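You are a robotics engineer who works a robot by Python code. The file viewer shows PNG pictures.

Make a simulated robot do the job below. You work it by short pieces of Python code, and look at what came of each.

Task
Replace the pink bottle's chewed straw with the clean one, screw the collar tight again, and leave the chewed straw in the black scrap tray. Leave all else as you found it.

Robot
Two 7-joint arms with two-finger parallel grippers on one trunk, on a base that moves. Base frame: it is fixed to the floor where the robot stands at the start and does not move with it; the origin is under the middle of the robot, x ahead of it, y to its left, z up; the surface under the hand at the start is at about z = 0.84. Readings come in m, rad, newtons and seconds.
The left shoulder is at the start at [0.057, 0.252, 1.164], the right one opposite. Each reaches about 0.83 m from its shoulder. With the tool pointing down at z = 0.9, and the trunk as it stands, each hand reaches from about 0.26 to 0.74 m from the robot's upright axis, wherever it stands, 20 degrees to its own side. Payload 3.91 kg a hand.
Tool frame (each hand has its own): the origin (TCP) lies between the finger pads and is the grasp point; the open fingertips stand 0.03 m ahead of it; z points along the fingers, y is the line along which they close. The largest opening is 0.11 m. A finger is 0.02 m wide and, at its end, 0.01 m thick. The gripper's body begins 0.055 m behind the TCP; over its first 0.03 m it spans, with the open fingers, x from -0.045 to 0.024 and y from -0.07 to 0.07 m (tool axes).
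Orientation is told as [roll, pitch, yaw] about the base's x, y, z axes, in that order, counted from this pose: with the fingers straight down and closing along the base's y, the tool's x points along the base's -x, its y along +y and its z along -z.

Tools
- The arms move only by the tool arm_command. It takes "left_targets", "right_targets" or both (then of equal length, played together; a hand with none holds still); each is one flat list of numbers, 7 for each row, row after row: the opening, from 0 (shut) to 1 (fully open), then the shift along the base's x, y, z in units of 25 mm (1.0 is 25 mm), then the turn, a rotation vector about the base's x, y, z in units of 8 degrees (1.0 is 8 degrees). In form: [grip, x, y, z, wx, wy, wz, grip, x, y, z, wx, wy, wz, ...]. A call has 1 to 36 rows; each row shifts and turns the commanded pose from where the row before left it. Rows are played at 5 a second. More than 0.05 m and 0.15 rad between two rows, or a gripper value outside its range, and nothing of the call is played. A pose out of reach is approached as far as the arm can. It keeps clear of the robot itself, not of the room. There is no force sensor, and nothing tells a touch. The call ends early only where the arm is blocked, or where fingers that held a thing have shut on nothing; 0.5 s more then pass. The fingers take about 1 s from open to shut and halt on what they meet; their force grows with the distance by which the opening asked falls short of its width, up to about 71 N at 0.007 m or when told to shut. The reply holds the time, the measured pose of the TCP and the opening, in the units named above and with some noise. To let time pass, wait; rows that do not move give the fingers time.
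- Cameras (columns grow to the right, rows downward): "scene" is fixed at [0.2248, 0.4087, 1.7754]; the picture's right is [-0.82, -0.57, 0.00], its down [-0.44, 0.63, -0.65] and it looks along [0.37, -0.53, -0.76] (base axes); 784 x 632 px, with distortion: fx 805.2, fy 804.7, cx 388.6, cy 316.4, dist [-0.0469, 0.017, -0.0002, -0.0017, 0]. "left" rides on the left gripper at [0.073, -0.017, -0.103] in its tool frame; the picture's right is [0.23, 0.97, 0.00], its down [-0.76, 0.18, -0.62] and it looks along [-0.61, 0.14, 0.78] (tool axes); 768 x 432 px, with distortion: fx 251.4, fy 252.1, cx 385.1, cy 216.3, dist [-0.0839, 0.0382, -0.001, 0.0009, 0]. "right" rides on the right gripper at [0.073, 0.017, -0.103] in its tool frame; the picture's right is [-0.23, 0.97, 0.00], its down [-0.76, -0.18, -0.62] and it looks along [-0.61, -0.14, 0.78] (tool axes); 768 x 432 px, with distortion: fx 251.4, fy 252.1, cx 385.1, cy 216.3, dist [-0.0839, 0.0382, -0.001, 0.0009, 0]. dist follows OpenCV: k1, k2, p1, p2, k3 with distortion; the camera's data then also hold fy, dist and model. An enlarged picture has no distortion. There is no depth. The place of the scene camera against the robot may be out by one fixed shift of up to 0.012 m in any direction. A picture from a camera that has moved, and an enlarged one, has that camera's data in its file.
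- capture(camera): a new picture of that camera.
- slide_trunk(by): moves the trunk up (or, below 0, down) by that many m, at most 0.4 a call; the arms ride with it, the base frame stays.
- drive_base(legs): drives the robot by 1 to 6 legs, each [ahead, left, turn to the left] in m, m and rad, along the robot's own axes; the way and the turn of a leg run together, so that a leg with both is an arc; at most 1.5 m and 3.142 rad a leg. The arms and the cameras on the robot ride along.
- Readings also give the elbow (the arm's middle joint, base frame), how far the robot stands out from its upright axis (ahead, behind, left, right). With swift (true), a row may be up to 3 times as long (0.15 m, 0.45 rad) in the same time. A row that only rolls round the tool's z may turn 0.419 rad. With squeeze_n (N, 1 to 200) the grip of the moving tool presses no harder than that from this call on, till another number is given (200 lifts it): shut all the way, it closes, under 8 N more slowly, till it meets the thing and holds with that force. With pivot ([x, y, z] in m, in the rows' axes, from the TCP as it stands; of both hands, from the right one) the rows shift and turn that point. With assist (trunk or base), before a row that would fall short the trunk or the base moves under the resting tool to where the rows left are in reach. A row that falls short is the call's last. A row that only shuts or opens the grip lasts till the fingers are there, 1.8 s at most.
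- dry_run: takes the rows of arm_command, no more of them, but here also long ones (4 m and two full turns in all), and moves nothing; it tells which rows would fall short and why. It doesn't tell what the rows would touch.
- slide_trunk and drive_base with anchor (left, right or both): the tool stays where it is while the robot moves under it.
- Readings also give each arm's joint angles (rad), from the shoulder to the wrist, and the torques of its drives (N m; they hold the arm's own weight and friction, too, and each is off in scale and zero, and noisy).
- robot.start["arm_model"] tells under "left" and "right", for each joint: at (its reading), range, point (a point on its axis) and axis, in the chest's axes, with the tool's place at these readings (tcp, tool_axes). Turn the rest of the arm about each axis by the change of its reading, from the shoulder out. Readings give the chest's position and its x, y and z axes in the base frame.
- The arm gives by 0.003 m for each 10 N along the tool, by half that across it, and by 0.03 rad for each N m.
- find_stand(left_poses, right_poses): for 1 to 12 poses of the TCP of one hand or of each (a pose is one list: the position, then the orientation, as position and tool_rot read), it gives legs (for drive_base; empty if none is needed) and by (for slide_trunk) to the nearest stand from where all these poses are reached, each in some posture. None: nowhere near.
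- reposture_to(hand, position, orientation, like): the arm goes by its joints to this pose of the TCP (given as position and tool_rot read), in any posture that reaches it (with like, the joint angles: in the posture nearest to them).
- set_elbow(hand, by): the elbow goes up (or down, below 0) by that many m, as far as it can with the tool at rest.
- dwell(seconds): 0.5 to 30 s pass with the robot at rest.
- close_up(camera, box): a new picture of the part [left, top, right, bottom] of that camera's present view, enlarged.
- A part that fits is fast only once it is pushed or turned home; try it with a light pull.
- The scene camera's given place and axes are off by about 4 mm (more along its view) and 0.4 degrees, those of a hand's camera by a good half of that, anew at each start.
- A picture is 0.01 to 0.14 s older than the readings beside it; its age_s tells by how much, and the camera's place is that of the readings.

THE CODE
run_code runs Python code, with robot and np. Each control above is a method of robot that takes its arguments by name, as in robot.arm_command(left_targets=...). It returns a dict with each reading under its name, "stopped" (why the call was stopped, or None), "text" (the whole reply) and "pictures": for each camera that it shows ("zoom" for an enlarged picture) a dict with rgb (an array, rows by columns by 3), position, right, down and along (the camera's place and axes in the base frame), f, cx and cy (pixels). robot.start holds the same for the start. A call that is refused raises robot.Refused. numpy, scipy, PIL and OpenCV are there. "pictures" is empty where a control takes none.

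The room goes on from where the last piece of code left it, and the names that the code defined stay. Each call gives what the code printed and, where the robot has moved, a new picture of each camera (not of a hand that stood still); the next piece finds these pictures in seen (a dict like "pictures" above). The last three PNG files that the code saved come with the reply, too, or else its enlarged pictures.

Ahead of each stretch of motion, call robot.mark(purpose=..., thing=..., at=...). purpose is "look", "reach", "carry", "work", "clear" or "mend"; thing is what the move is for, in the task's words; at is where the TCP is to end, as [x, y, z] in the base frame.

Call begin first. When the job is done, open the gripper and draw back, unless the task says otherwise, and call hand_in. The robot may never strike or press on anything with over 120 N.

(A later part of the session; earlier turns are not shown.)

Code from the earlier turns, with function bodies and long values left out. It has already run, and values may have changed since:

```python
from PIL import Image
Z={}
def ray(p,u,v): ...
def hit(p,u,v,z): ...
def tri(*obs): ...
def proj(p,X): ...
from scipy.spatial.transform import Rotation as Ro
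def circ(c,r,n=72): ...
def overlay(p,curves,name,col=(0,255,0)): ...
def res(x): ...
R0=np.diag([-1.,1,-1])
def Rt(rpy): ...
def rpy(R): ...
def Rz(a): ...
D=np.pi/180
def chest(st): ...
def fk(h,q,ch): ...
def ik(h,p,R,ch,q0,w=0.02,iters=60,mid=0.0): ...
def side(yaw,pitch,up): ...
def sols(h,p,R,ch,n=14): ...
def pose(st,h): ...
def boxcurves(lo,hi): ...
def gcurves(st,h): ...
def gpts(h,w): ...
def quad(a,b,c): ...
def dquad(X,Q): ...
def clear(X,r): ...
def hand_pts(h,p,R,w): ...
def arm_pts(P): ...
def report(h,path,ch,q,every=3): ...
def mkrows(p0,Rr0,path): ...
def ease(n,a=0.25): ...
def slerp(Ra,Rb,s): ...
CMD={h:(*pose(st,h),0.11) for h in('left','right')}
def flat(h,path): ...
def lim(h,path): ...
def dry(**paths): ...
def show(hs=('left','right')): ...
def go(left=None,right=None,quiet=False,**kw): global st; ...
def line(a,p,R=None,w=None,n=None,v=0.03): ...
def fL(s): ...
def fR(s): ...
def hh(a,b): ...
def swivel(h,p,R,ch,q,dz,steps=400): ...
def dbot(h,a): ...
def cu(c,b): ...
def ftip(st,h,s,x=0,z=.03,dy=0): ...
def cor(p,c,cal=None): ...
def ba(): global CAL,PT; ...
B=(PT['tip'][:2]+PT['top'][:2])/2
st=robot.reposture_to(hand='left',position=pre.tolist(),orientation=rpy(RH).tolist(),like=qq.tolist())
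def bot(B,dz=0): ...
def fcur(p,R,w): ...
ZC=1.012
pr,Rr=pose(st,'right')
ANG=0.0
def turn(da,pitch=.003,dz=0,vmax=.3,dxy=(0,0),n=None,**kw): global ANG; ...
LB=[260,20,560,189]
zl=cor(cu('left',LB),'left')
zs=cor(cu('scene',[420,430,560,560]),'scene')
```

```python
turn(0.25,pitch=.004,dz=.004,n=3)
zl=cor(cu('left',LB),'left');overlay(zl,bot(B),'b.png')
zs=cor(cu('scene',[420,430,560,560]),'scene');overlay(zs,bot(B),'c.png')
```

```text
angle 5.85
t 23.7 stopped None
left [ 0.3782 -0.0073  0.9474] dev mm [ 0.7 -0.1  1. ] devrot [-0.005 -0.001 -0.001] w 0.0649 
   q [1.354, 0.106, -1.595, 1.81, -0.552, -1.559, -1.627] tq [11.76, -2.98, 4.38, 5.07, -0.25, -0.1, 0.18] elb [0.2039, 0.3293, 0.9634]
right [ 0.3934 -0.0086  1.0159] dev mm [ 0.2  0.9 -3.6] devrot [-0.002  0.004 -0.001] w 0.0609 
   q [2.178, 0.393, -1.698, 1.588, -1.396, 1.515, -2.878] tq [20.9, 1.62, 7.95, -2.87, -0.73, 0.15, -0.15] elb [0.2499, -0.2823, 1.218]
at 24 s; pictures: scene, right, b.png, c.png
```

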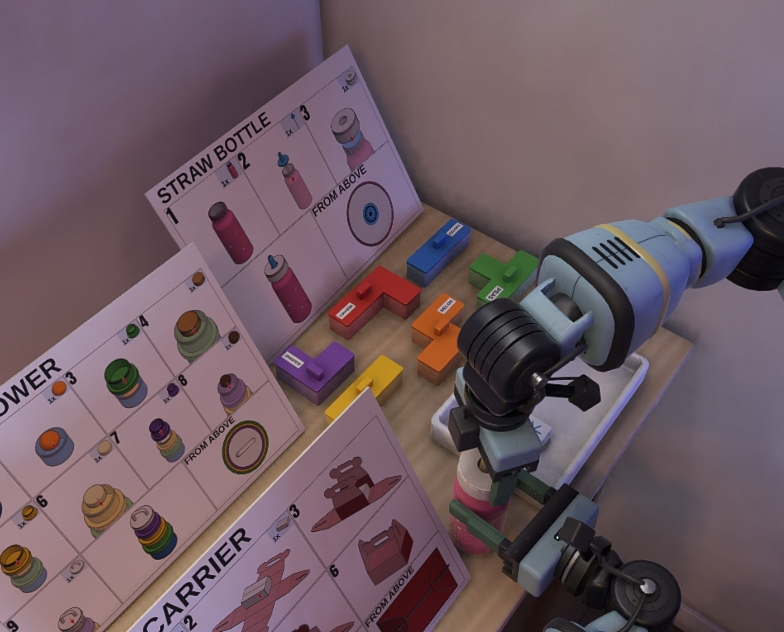

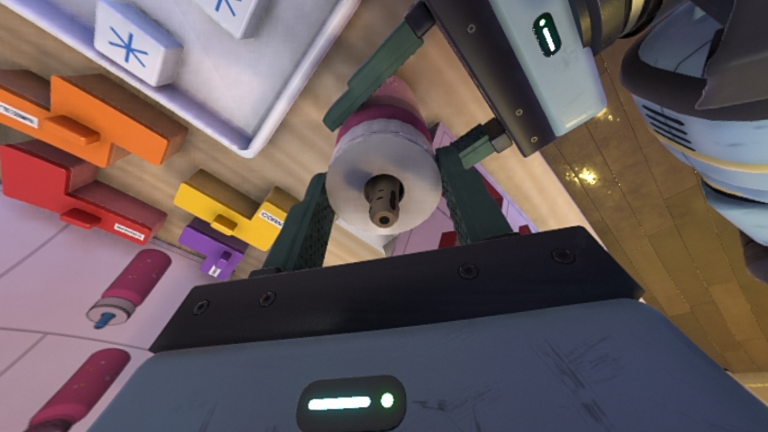

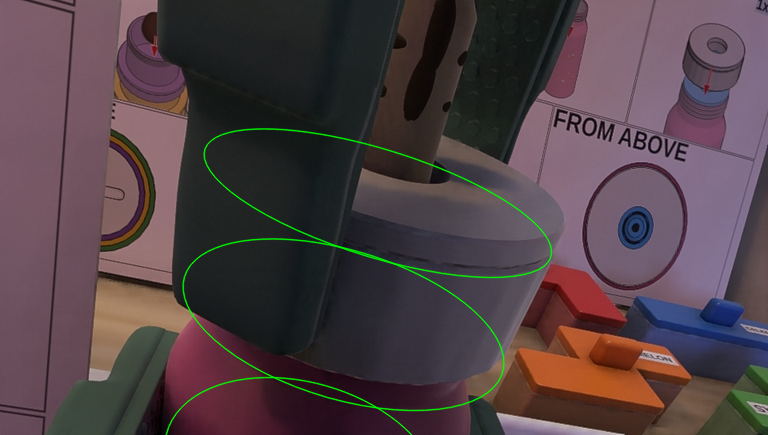

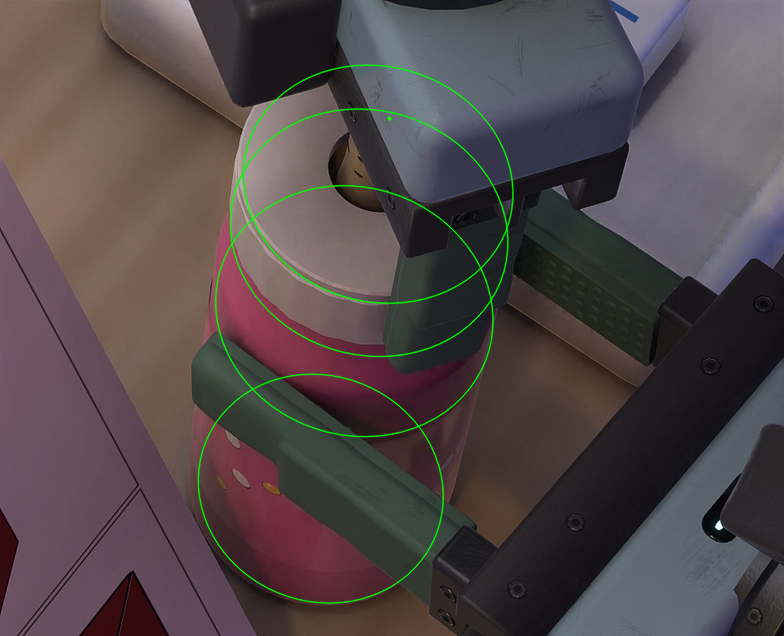

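```python
def rewind(da,dz=0,wopen=.076):
    p,R,w=CMD['right'];p2=p+[0,0,dz];n=int(np.ceil(abs(da)/.4/.85))
    path=[(p,R,wopen),(p2,R,wopen)] if dz else [(p,R,wopen)]
    path+=[(p2,Rz(da*s)@R,wopen) for s in ease(n,.15)]
    path+=[(p2,path[-1][1],wopen),(p2,path[-1][1],0)]
    return go(right=path)
rewind(-5.65,dz=-.004)
turn(2.2,pitch=.004,dz=.003,vmax=.33)
zl=cor(cu('left',LB),'left');overlay(zl,bot(B),'b.png')
```

```text
t 29.3 stopped None
left [ 0.3783 -0.006   0.9465] dev mm [0.8 1.2 0.1] devrot [-0.004  0.004  0.001] w 0.0649 
   q [1.351, 0.108, -1.597, 1.808, -0.548, -1.555, -1.623] tq [13.9, -3.92, 4.74, 5.85, -0.79, 0.19, 0.16] elb [0.2023, 0.327, 0.963]
right [ 0.3933 -0.0098  1.014 ] dev mm [ 0.1 -0.3 -1.5] devrot [-0.004  0.004 -0.004] w 0.0614 
   q [2.534, 0.248, -2.218, 1.585, -0.99, 1.141, 2.623] tq [17.65, 1.55, 5.59, -4.92, -0.29, -0.44, -0.03] elb [0.224, -0.2415, 1.3188]
angle 8.05
t 31.5 stopped None
left [ 0.3771 -0.0081  0.9477] dev mm [-0.4 -0.9  1.3] devrot [-0.002  0.001  0.003] w 0.0649 
   q [1.351, 0.105, -1.599, 1.806, -0.553, -1.557, -1.625] tq [12.7, -2.16, 4.44, 4.72, 0.05, -0.16, 0.25] elb [0.2032, 0.3263, 0.9644]
right [ 0.393  -0.0093  1.0168] dev mm [-0.2  0.2 -3.1] devrot [-0.002 -0.001 -0.004] w 0.0614 
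   q [2.34, 0.354, -1.929, 1.592, -1.241, 1.346, 0.536] tq [20.07, 1.94, 8.02, -3.43, -0.28, 0.13, -0.13] elb [0.2437, -0.2712, 1.2678]
at 31 s; pictures: scene, right, b.png
```

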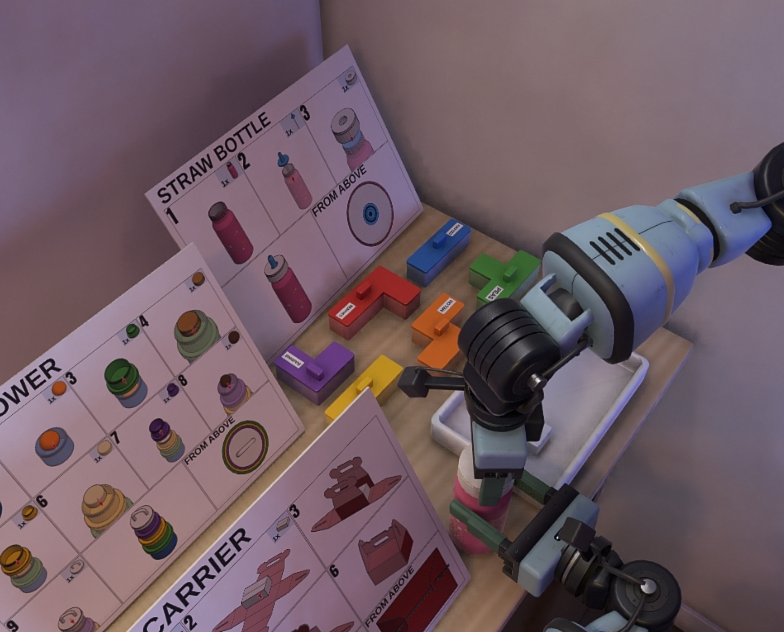

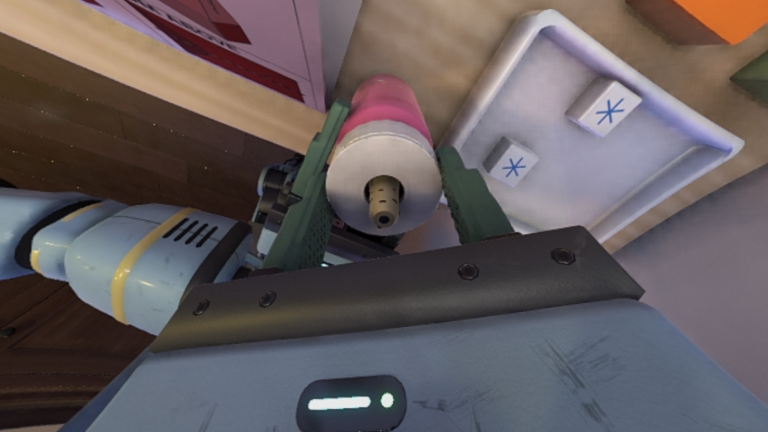

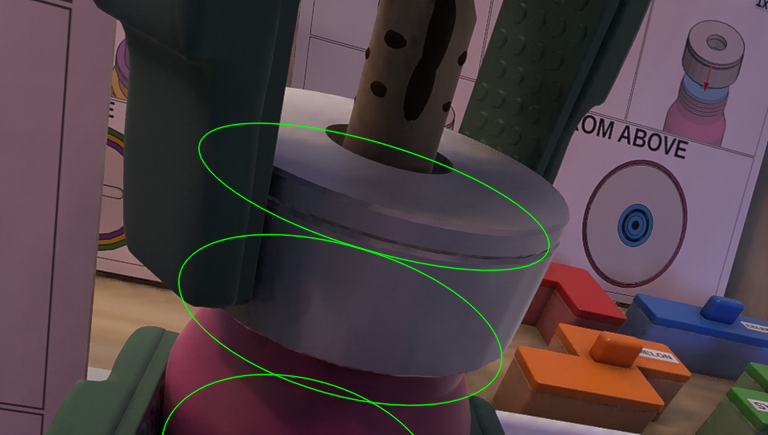

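```python
turn(1.7,pitch=.004,vmax=.33)
zl=cor(cu('left',LB),'left');overlay(zl,bot(B),'b.png')
```

```text
angle 9.75
t 33.2 stopped None
left [ 0.3769 -0.0084  0.9486] dev mm [-0.6 -1.2  2.2] devrot [-0.001  0.003  0.001] w 0.0649 
   q [1.353, 0.105, -1.597, 1.806, -0.546, -1.557, -1.628] tq [11.74, -2.38, 4.21, 5.0, 0.0, -0.18, 0.28] elb [0.2032, 0.3263, 0.9644]
right [ 0.3933 -0.0093  1.0178] dev mm [ 0.1  0.2 -3.2] devrot [0.002 0.004 0.004] w 0.0614 
   q [2.241, 0.384, -1.784, 1.59, -1.335, 1.452, -1.147] tq [20.76, 1.6, 8.52, -3.32, -0.48, 0.16, -0.11] elb [0.2482, -0.2793, 1.2368]
at 33 s; pictures: scene, right, b.png
```

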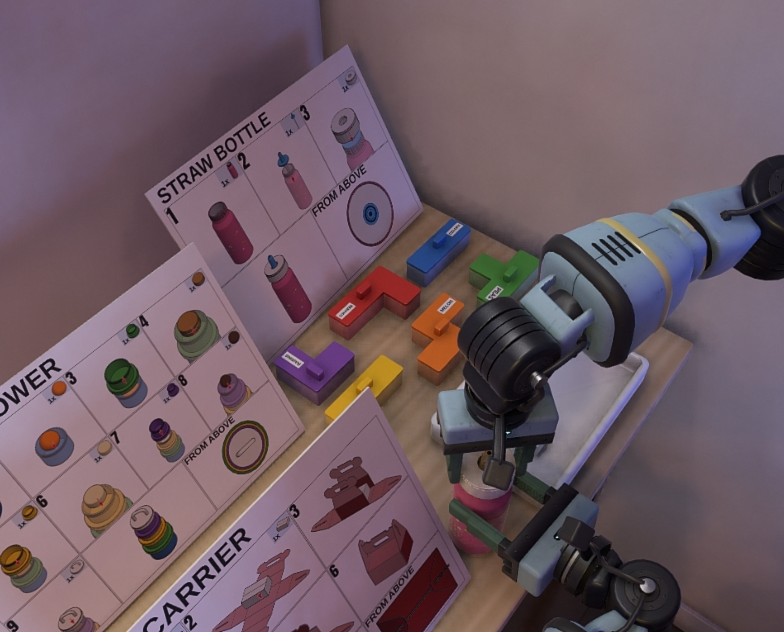

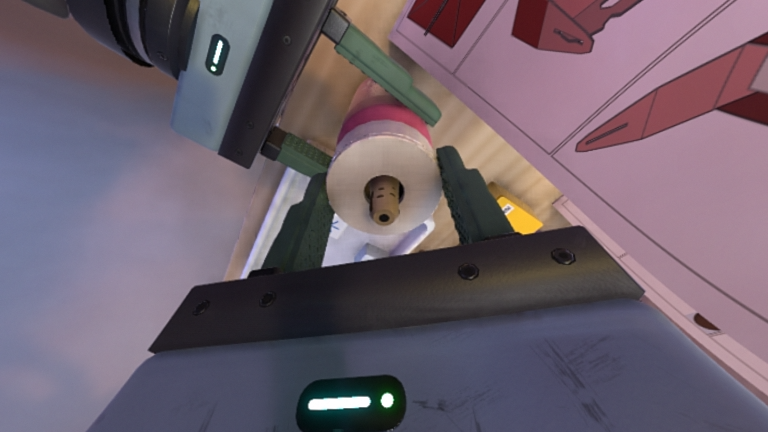

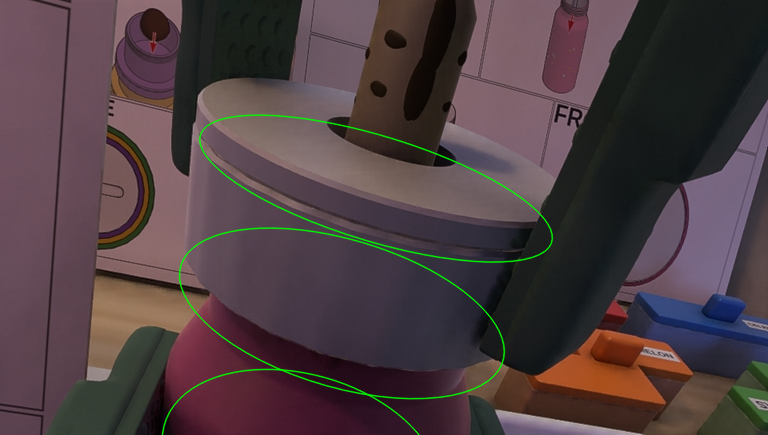

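```python
turn(1.78,pitch=.004,vmax=.33)
zl=cor(cu('left',LB),'left');overlay(zl,bot(B),'b.png')
```

```text
angle 11.53
t 34.9 stopped None
left [ 0.3774 -0.0074  0.9472] dev mm [-0.1 -0.2  0.8] devrot [-0.004  0.002 -0.002] w 0.0649 
   q [1.354, 0.106, -1.595, 1.808, -0.548, -1.559, -1.627] tq [11.82, -3.36, 3.33, 5.14, -0.08, -0.06, 0.22] elb [0.2053, 0.3242, 0.9679]
right [ 0.3931 -0.0088  1.0194] dev mm [-0.1  0.7 -2.7] devrot [-0.002  0.004  0.001] w 0.0614 
   q [2.169, 0.393, -1.679, 1.587, -1.405, 1.534, -2.909] tq [20.89, 1.7, 9.06, -2.21, -0.51, -0.21, -0.15] elb [0.2499, -0.2823, 1.2163]
at 35 s; pictures: scene, right, b.png
```

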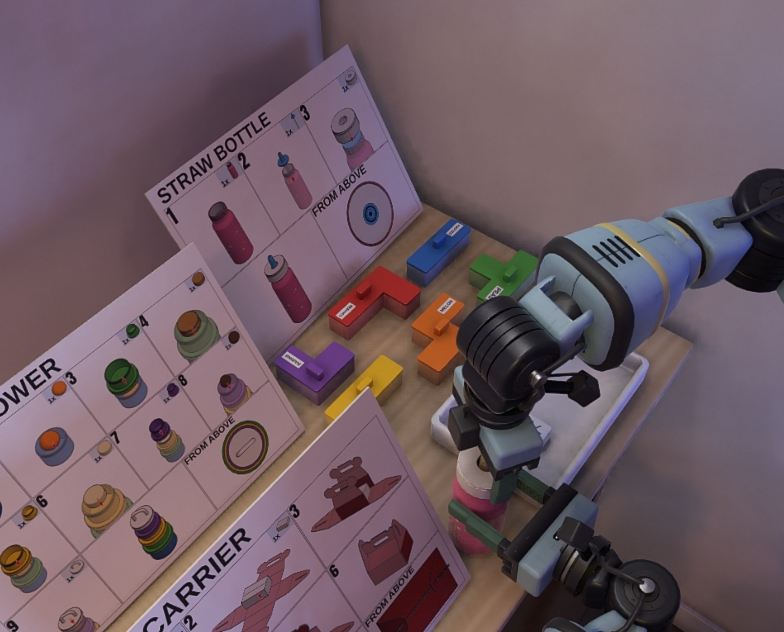

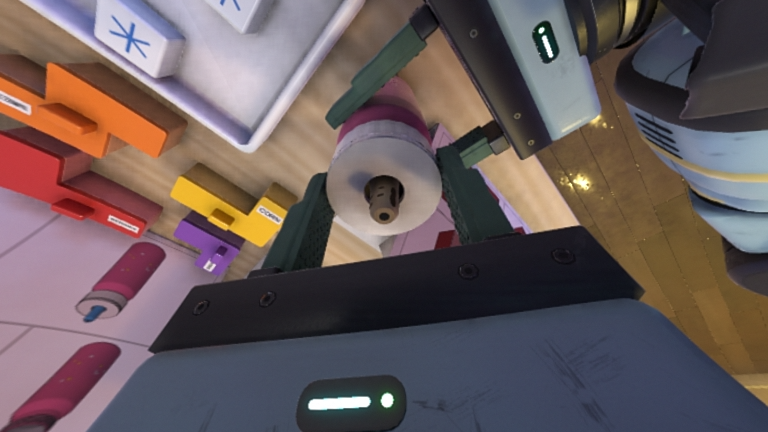

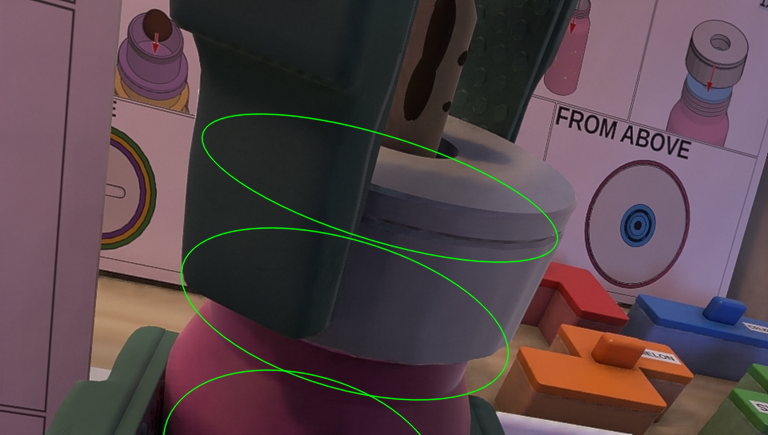

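```python
rewind(-4.4,dz=-.003)
turn(1.4,pitch=.004,dz=.003,vmax=.33)
zl=cor(cu('left',LB),'left');overlay(zl,bot(B),'b.png')
```

```text
t 39.7 stopped None
left [ 0.3773 -0.0076  0.9472] dev mm [-0.2 -0.4  0.8] devrot [-0.003 -0.001 -0.001] w 0.0649 
   q [1.351, 0.108, -1.6, 1.806, -0.553, -1.555, -1.623] tq [13.3, -3.6, 5.01, 4.9, -0.4, 0.02, 0.24] elb [0.2027, 0.329, 0.9632]
right [ 0.393  -0.0095  1.0189] dev mm [-0.2 -0.  -0.2] devrot [-0.001 -0.001 -0.004] w 0.0614 
   q [2.421, 0.323, -2.035, 1.59, -1.152, 1.271, 1.422] tq [16.78, 0.8, 5.58, -2.88, -0.07, -0.13, -0.03] elb [0.2379, -0.2618, 1.2852]
angle 12.93
t 41.3 stopped None
left [ 0.3773 -0.0076  0.9472] dev mm [-0.2 -0.4  0.8] devrot [-0.002 -0.     0.   ] w 0.0649 
   q [1.349, 0.106, -1.602, 1.803, -0.555, -1.555, -1.621] tq [13.33, -2.65, 5.4, 5.03, -0.31, -0.24, 0.22] elb [0.2031, 0.3277, 0.9658]
right [ 0.3953 -0.0104  1.0222] dev mm [ 2.1 -0.9 -0.8] devrot [ 0.     0.001 -0.002] w 0.0614 
   q [2.309, 0.367, -1.874, 1.587, -1.269, 1.388, 0.059] tq [18.59, 1.85, 6.39, -2.37, -0.22, 0.0, 0.01] elb [0.242, -0.2737, 1.2589]
at 41 s; pictures: scene, right, b.png
```

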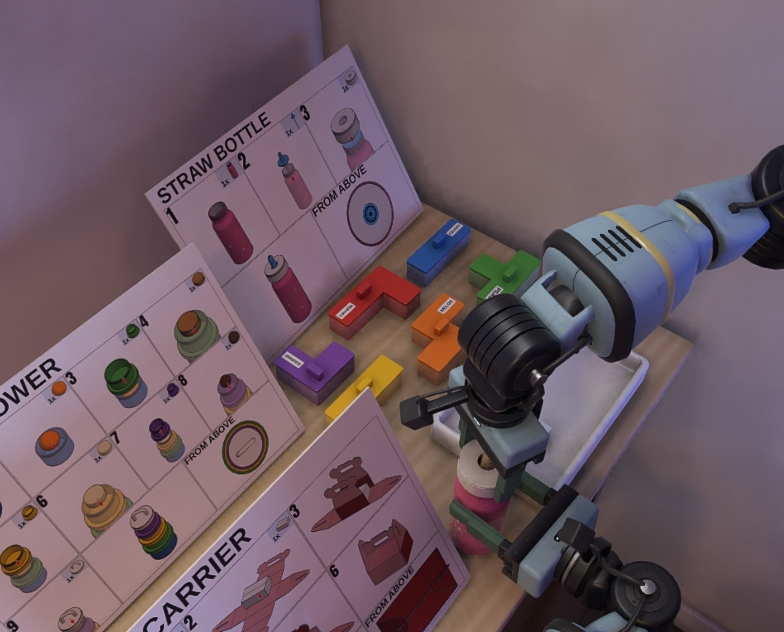

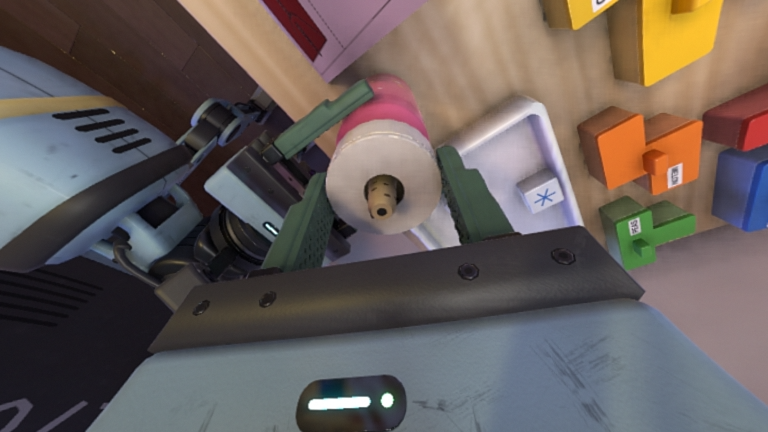

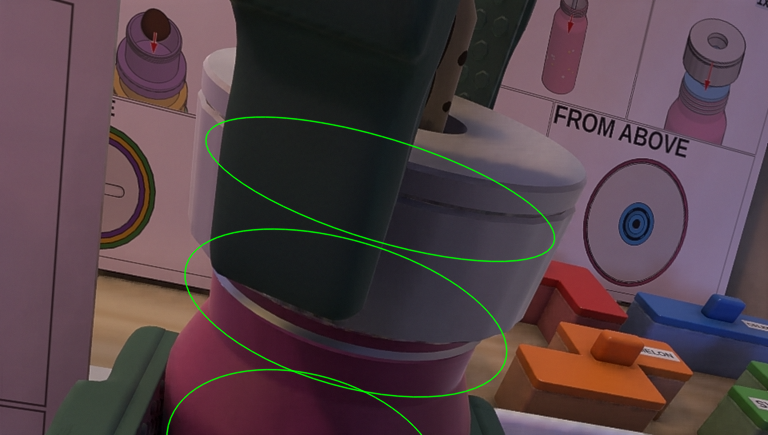

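```python
FREE=CMD['right']
robot.mark(purpose='carry',thing='collar',at=[*B,1.085])
go(right=line(CMD['right'],CMD['right'][0]+[0,0,.007],n=2))
if (pose(st,'right')[0]-CMD['right'][0])[2]>-.0028 and not st['stopped']:
    go(right=line(CMD['right'],[*B,1.085],n=4))
zl=cor(cu('left',[240,0,600,203]),'left');overlay(zl,[circ([*B,.996],.026),np.array([[*B,1.027]])],'b.png');Z['lopen']=zl
zs=cor(cu('scene',[420,430,560,560]),'scene');overlay(zs,[circ([*B,.996],.026)],'c.png')
```

```text
t 42.1 stopped None
left [ 0.3773 -0.0076  0.9472] dev mm [-0.2 -0.4  0.8] devrot [-0.002 -0.     0.   ] w 0.0649 
   q [1.349, 0.106, -1.602, 1.803, -0.555, -1.555, -1.621] tq [13.48, -2.73, 5.33, 4.99, -0.36, -0.11, 0.22] elb [0.2031, 0.3277, 0.9658]
right [ 0.3932 -0.0084  1.0284] dev mm [-0.   1.1 -1.6] devrot [ 0.002 -0.002 -0.004] w 0.0614 
   q [2.32, 0.368, -1.868, 1.585, -1.262, 1.398, 0.059] tq [18.42, 1.45, 6.75, -2.46, 0.06, 0.11, -0.04] elb [0.2401, -0.2755, 1.2624]
t 43.4 stopped None
left [ 0.3773 -0.0076  0.9472] dev mm [-0.2 -0.4  0.8] devrot [-0.002 -0.    -0.002] w 0.0649 
   q [1.353, 0.106, -1.6, 1.808, -0.553, -1.557, -1.625] tq [13.39, -3.01, 5.4, 4.93, -0.39, 0.01, 0.23] elb [0.2041, 0.3273, 0.9681]
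right [ 0.392  -0.0091  1.0854] dev mm [-1.2  0.4  0.4] devrot [ 0.004 -0.002  0.001] w 0.0614 
   q [2.416, 0.363, -1.836, 1.543, -1.171, 1.48, 0.021] tq [17.3, 1.47, 6.31, -2.76, -0.05, -0.04, -0.04] elb [0.2347, -0.2723, 1.2899]
at 43 s; pictures: scene, right, b.png, c.png
```

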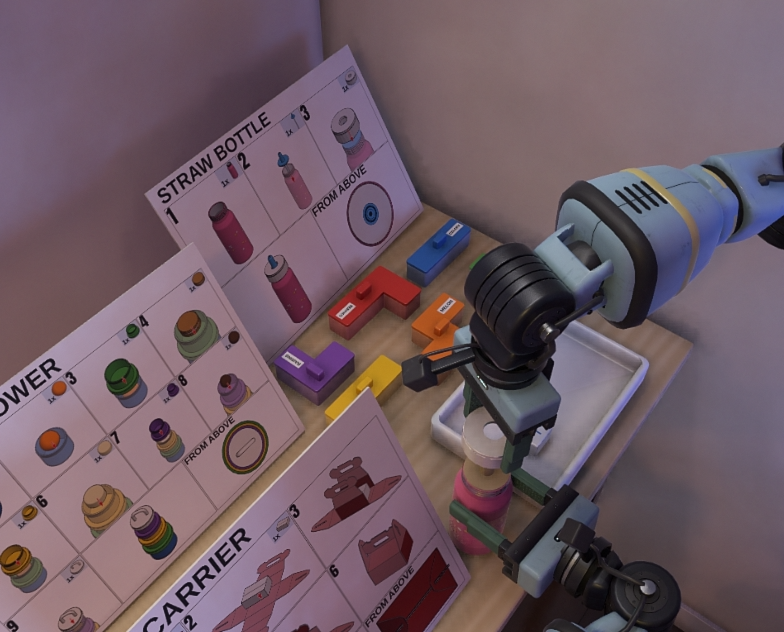

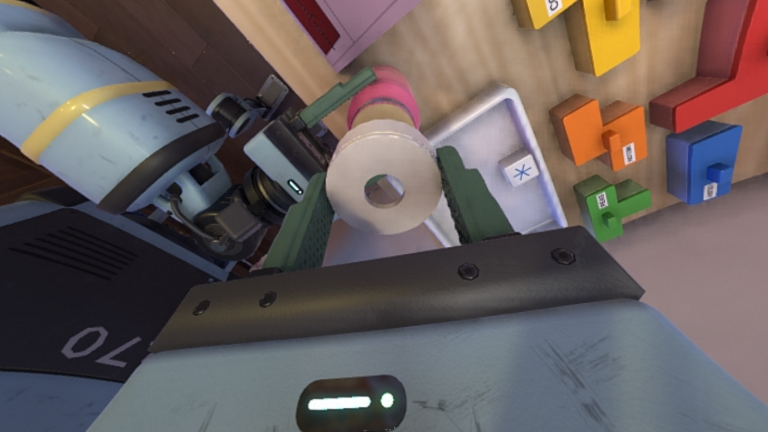

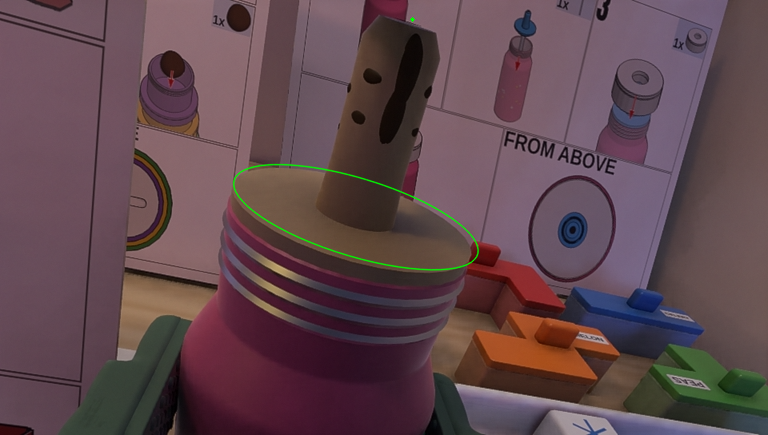

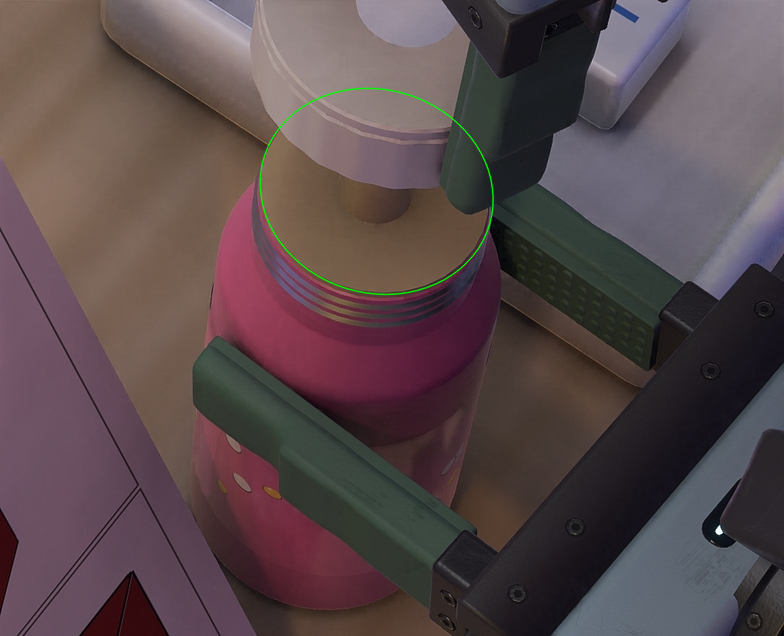

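```python
ch=chest(st)
PIT=35
RS=side(-20,PIT,True);GD=.02
spout=np.r_[B,1.013];gs=spout-GD*RS[:,2]
park=np.array([.30,-.165,1.19]);Rpark=Rz(3.4)@R0
La=(CMD['left'][0],CMD['left'][1],.078)
p1=line(La,gs,RS);p2=line((gs,RS,.014),gs+[0,0,.17])
print(lim('left',p1));q=report('left',p1+p2,ch,st['left_joint angles'],2)
print([round(float(dbot('left',a)),3) for a in p1])
for park in ([.30,-.165,1.19],[.36,-.17,1.19],[.42,-.18,1.19]):
    pr_=line(CMD['right'],park,Rpark);report('right',pr_,ch,st['right_joint angles'],20)
    print([round(float(hh(a,pr_[-1])),3) for a in p1+p2])
for a in (0,15,26,35):
    Rp=Ro.from_rotvec([0,-a*D,0]).as_matrix()@R0
    pt=np.array([.755,1.01,.875])-GD*Rp[:,2]
    print(a,robot.find_stand(left_poses=[[*pt,*rpy(Rp)],[*(pt+[0,0,.1]),*rpy(Rp)]])['text'].replace('\n',' '))
for yaw in (-20,-35):
    Rp=side(yaw,PIT,True);pt=np.array([.76,.47,1.01])-GD*Rp[:,2]
    print(yaw,robot.find_stand(left_poses=[[*pt,*rpy(Rp)],[*(pt+[0,0,.17]),*rpy(Rp)]])['text'].replace('\n',' '))
```

```text
(6, np.float64(0.0167), np.float64(0.121))
0 [ 0.377 -0.007  0.952] [ 1.36  0.12 -1.58  1.84 -0.5  -1.55 -1.66] e0.000 elb [0.21 0.33 0.97] lunch 0.008 | arm table 0.089
2 [ 0.378 -0.006  0.985] [ 1.43  0.14 -1.43  1.96 -0.14 -1.56 -1.84] e0.000 elb [0.22 0.34 0.99] lunch 0.020 | arm table 0.099
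4 [ 0.378 -0.004  1.019] [ 1.51  0.14 -1.27  1.98  0.23 -1.61 -2.  ] e0.000 elb [0.24 0.34 1.02] lunch 0.035 | arm table 0.116
6 [ 0.378 -0.004  1.032] [ 1.54  0.13 -1.23  1.98  0.31 -1.64 -2.03] e0.000 elb [0.24 0.34 1.03] lunch 0.061 | arm table 0.122
8 [ 0.378 -0.004  1.081] [ 1.62  0.09 -1.15  1.98  0.4  -1.71 -2.06] e0.000 elb [0.25 0.33 1.05] lunch 0.083 | arm lunch 0.142
10 [ 0.378 -0.004  1.138] [ 1.72  0.05 -1.06  1.95  0.49 -1.79 -2.1 ] e0.000 elb [0.26 0.31 1.09] lunch 0.109 | arm lunch 0.150
12 [ 0.378 -0.004  1.187] [ 1.81  0.01 -0.98  1.89  0.56 -1.84 -2.13] e0.000 elb [0.27 0.3  1.12] lunch 0.133 | arm lunch 0.162
13 [ 0.378 -0.004  1.194] [ 1.82  0.01 -0.97  1.88  0.57 -1.85 -2.14] e0.000 elb [0.27 0.3  1.12] lunch 0.136 | arm lunch 0.163
[0.006, 0.006, 0.006, 0.007, 0.007, 0.007]
0 [ 0.391 -0.014  1.088] [ 2.43  0.37 -1.84  1.55 -1.16  1.49  0.04] e0.000 elb [ 0.23 -0.28  1.29] lunch 0.089 | arm wall 0.115
9 [ 0.3   -0.165  1.19 ] [ 2.78  0.83 -1.9   1.89 -1.    1.67  0.75] e0.000 elb [ 0.12 -0.41  1.33] wall 0.225 | arm wall -0.022
[0.193, 0.176, 0.158, 0.141, 0.126, 0.122, 0.119, 0.11, 0.097, 0.075, 0.056, 0.042, 0.038, 0.038]
0 [ 0.392 -0.015  1.088] [ 2.43  0.37 -1.84  1.55 -1.16  1.49  0.04] e0.000 elb [ 0.23 -0.28  1.29] lunch 0.089 | arm wall 0.115
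8 [ 0.36 -0.17  1.19] [ 2.71  0.73 -1.92  1.66 -1.04  1.68  0.61] e0.000 elb [ 0.14 -0.38  1.33] wall 0.223 | arm wall 0.003
[0.204, 0.186, 0.17, 0.154, 0.14, 0.134, 0.13, 0.12, 0.109, 0.089, 0.073, 0.054, 0.047, 0.047]
0 [ 0.394 -0.015  1.088] [ 2.42  0.37 -1.84  1.54 -1.16  1.49  0.04] e0.000 elb [ 0.23 -0.28  1.29] lunch 0.087 | arm wall 0.115
8 [ 0.42 -0.18  1.19] [ 2.63  0.63 -1.93  1.39 -1.08  1.7   0.44] e0.000 elb [ 0.17 -0.36  1.33] wall 0.216 | arm wall 0.033
[0.226, 0.21, 0.195, 0.177, 0.161, 0.156, 0.152, 0.143, 0.133, 0.112, 0.092, 0.078, 0.074, 0.073]
0 legs: [[0.375, 0.45, 0.0]] by: 0.0
15 legs: [[0.375, 0.375, 0.0]] by: 0.0
26 legs: [[0.375, 0.375, 0.0]] by: 0.0
35 legs: [[0.375, 0.3, 0.0]] by: 0.0
-20 legs: [[0.225, 0.0, 0.0]] by: 0.0
-35 legs: [[0.225, 0.075, 0.0]] by: 0.0
at 43 s; pictures: scene
```

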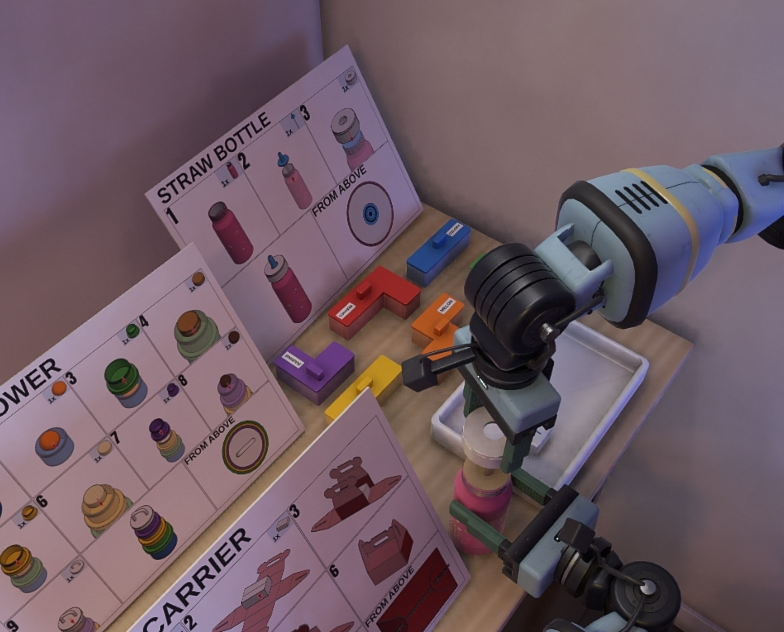

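```python
park=np.array([.44,-.145,1.19])
pl=[La]*4+line(La,gs,RS,n=7)
pl=[(p,R,w if p[2]<1.022 else .06) for p,R,w in pl]
pr_=line(CMD['right'],park,Rpark,n=11)
report('right',pr_,ch,st['right_joint angles'],20)
m=min([hh(a,b) for a,b in zip(pl,pr_)]+[hh(a,pr_[-1]) for a in p2]);print(m)
t=dry(left=pl+p2,right=pr_+[pr_[-1]]*len(p2));print(t)
if m>.03 and t.startswith('every'):
    robot.mark(purpose='reach',thing='chewed straw',at=gs.tolist())
    go(left=pl,right=pr_)
    zl=cor(cu('left',[240,90,540,259]),'left');overlay(zl,[circ([*B,.996],.0255),np.array([[*B,1.027]])]+fcur(*pose(st,'left'),.014),'b.png')
    zs=cor(cu('scene',[420,430,560,560]),'scene');overlay(zs,[circ([*B,.996],.0255)],'c.png');Z['sopen']=zs
```

```text
0 [ 0.394 -0.012  1.087] [ 2.42  0.36 -1.84  1.54 -1.16  1.49  0.03] e0.000 elb [ 0.23 -0.27  1.29] lunch 0.085 | arm wall 0.117
10 [ 0.44  -0.145  1.19 ] [ 2.59  0.51 -1.92  1.28 -1.07  1.69  0.45] e0.000 elb [ 0.19 -0.32  1.33] lunch 0.192 | arm wall 0.069
0.06181163698403364
every row is in reach
t 46.0 stopped None
left [ 0.377  -0.004   1.0252] dev mm [-0.8 -0.1  0.7] devrot [ 0.003 -0.001 -0.002] w 0.06 
   q [1.525, 0.129, -1.239, 1.972, 0.291, -1.627, -2.03] tq [16.6, -1.83, 6.32, 3.66, -0.44, 0.31, 0.18] elb [0.2353, 0.3385, 1.0204]
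right [ 0.4406 -0.1448  1.1896] dev mm [ 0.6  0.2 -0.4] devrot [-0.001 -0.005  0.001] w 0.0614 
   q [2.576, 0.52, -1.888, 1.283, -1.094, 1.703, 0.454] tq [18.16, -1.17, 5.67, -3.42, -0.08, 0.1, -0.09] elb [0.1914, -0.3254, 1.3203]
at 46 s; pictures: scene, right, left, b.png, c.png
```

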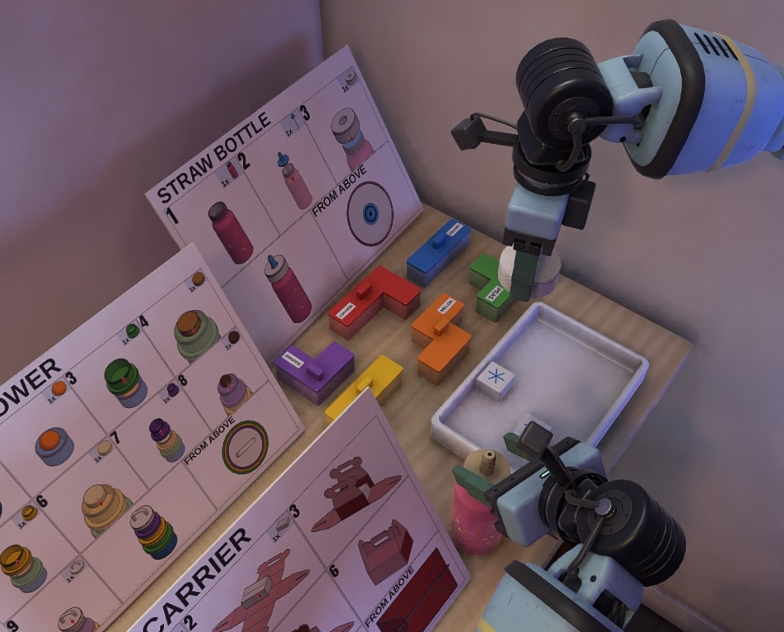

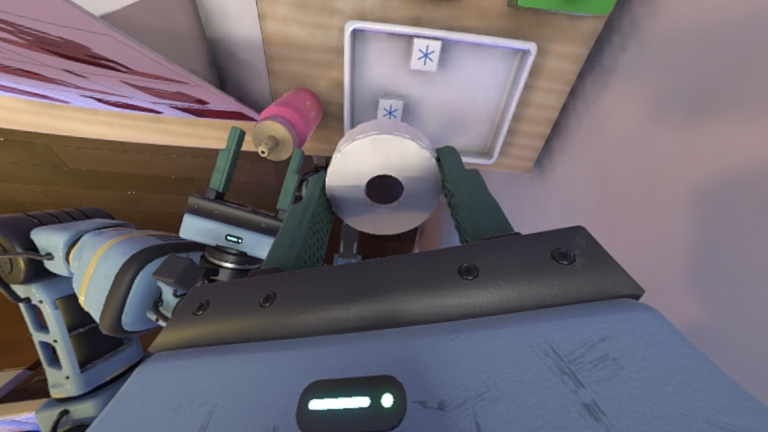

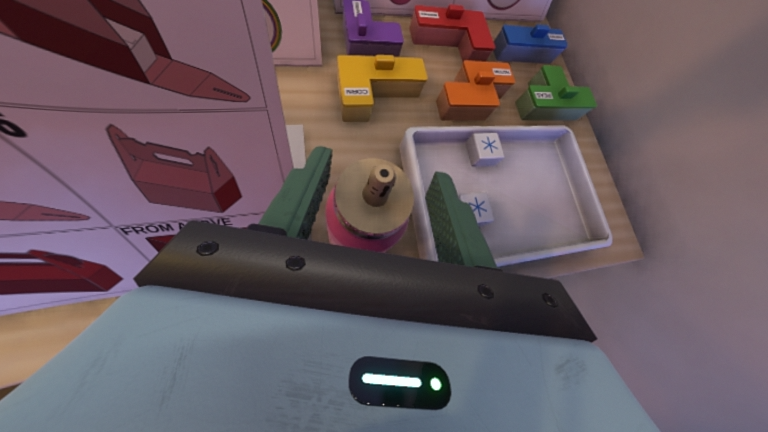

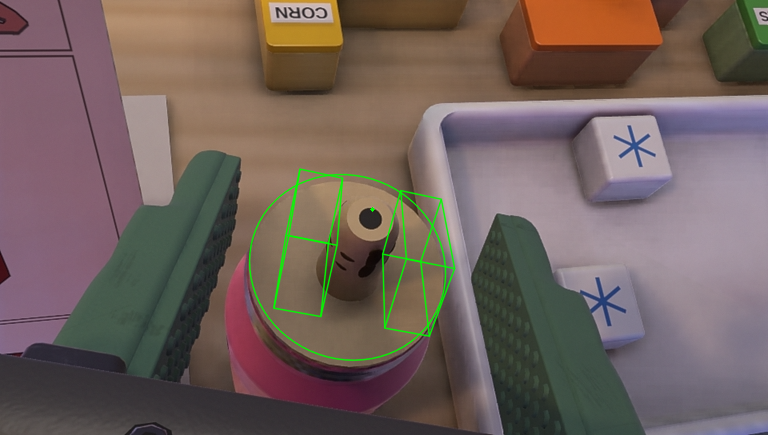

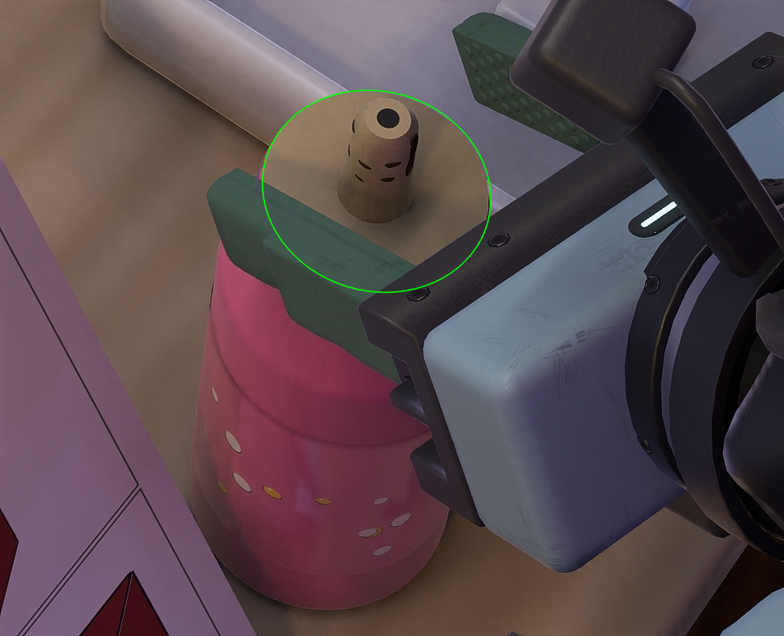

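```python
go(left=[(gs,RS,0)],squeeze_n=25)
Z['lgrip0']=cor(cu('left',[290,120,470,221]),'left');G0=pose(st,'left');Image.fromarray(Z['lgrip0']['rgb']).save('a.png')
robot.mark(purpose='carry',thing='chewed straw',at=(gs+[0,0,.17]).tolist())
go(left=line(CMD['left'],gs+[0,0,.014],n=3))
zr=cor(cu('right',[170,70,370,183]),'right');overlay(zr,[circ([*B,.993],.0255),circ([*B,.845],.031)],'b.png')
zs=cor(cu('scene',[420,430,560,560]),'scene');overlay(zs,[circ([*B,.993],.0255),circ([*B,.845],.031)],'c.png')
```

```text
t 49.5 stopped None
left [ 0.3793 -0.0032  1.0248] dev mm [1.5 0.7 0.3] devrot [0.006 0.    0.003] w 0.0147 
   q [1.527, 0.129, -1.237, 1.97, 0.295, -1.627, -2.032] tq [15.8, -1.98, 6.74, 3.68, -0.48, 0.26, 0.25] elb [0.2353, 0.3385, 1.0204]
right [ 0.4408 -0.1446  1.1894] dev mm [ 0.8  0.4 -0.6] devrot [-0.001 -0.005  0.001] w 0.0614 
   q [2.576, 0.52, -1.888, 1.283, -1.094, 1.703, 0.454] tq [17.88, -1.1, 5.56, -3.35, -0.03, 0.02, -0.02] elb [0.1914, -0.3254, 1.3203]
t 50.4 stopped None
left [ 0.377  -0.0046  1.0387] dev mm [-0.8 -0.7  0.2] devrot [0.006 0.    0.003] w 0.0147 
   q [1.55, 0.12, -1.216, 1.974, 0.321, -1.649, -2.04] tq [15.99, -2.07, 6.26, 3.57, -0.42, 0.2, 0.22] elb [0.242, 0.3335, 1.0318]
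right [ 0.4408 -0.1446  1.1895] dev mm [ 0.8  0.4 -0.5] devrot [-0.001 -0.005  0.001] w 0.0614 
   q [2.576, 0.52, -1.888, 1.283, -1.094, 1.703, 0.454] tq [17.45, -1.12, 5.7, -3.17, 0.0, 0.0, -0.06] elb [0.1908, -0.3222, 1.3248]
at 50 s; pictures: scene, left, a.png, b.png, c.png
```

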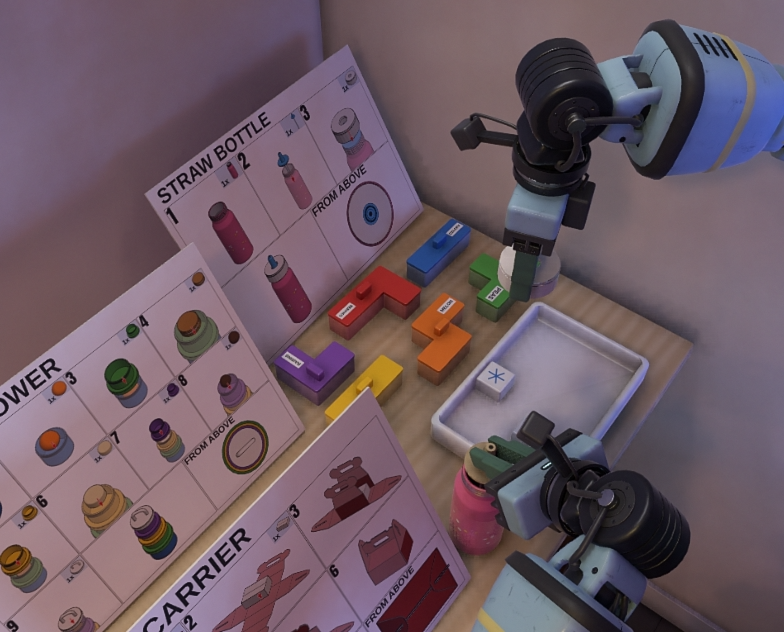

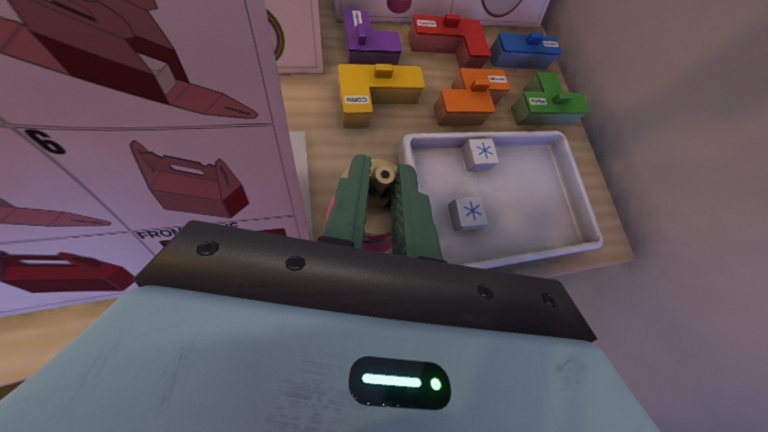

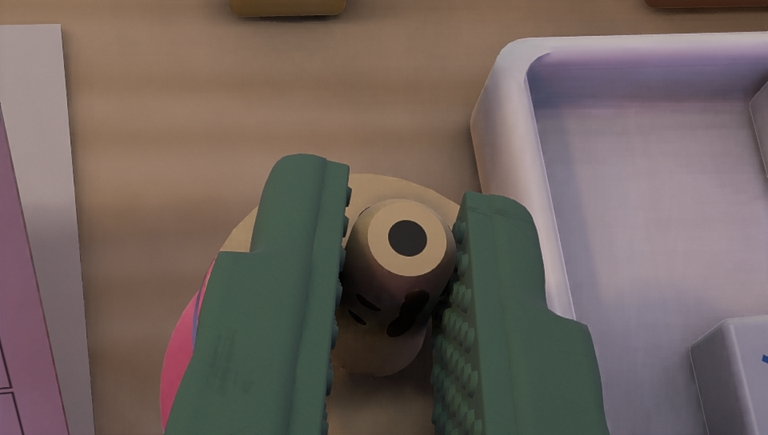

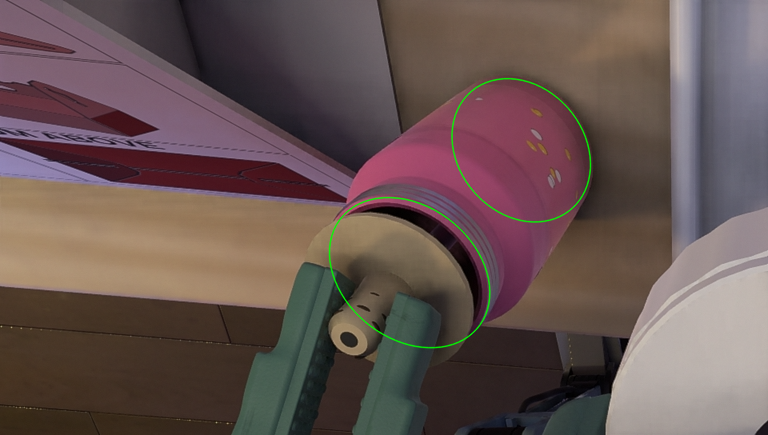

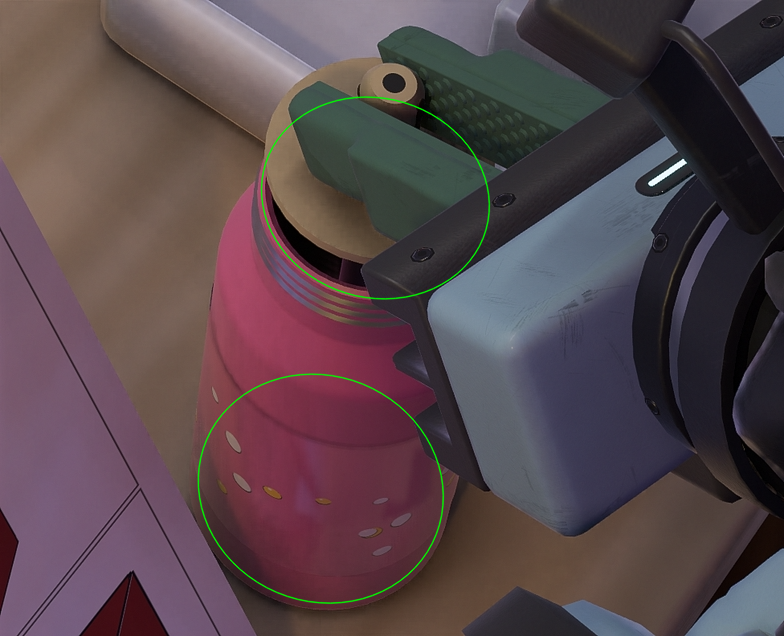

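```python
go(left=line(CMD['left'],gs+[0,0,.17]))
ax=[np.array([[*B,z]]) for z in np.arange(1.0,1.17,.01)]
zr=cor(cu('right',[0,60,360,263]),'right');overlay(zr,[circ([*B,.993],.0255)]+ax,'b.png');Z['rout']=zr
zs=cor(cu('scene',[420,330,620,530]),'scene');overlay(zs,[circ([*B,.993],.0255)]+ax,'c.png');Z['sout']=zs
```

```text
t 52.4 stopped None
left [ 0.3782 -0.0033  1.1948] dev mm [0.4 0.6 0.3] devrot [0.006 0.    0.003] w 0.0147 
   q [1.833, 0.012, -0.981, 1.88, 0.585, -1.84, -2.133] tq [17.22, 0.22, 5.97, 1.94, -0.43, 0.45, 0.22] elb [0.264, 0.2991, 1.126]
right [ 0.4408 -0.1446  1.1894] dev mm [ 0.8  0.4 -0.6] devrot [-0.001 -0.005  0.001] w 0.0614 
   q [2.574, 0.52, -1.888, 1.283, -1.094, 1.703, 0.454] tq [18.01, -0.67, 5.81, -3.25, 0.0, 0.02, -0.06] elb [0.1908, -0.3222, 1.3248]
at 52 s; pictures: scene, left, b.png, c.png
```

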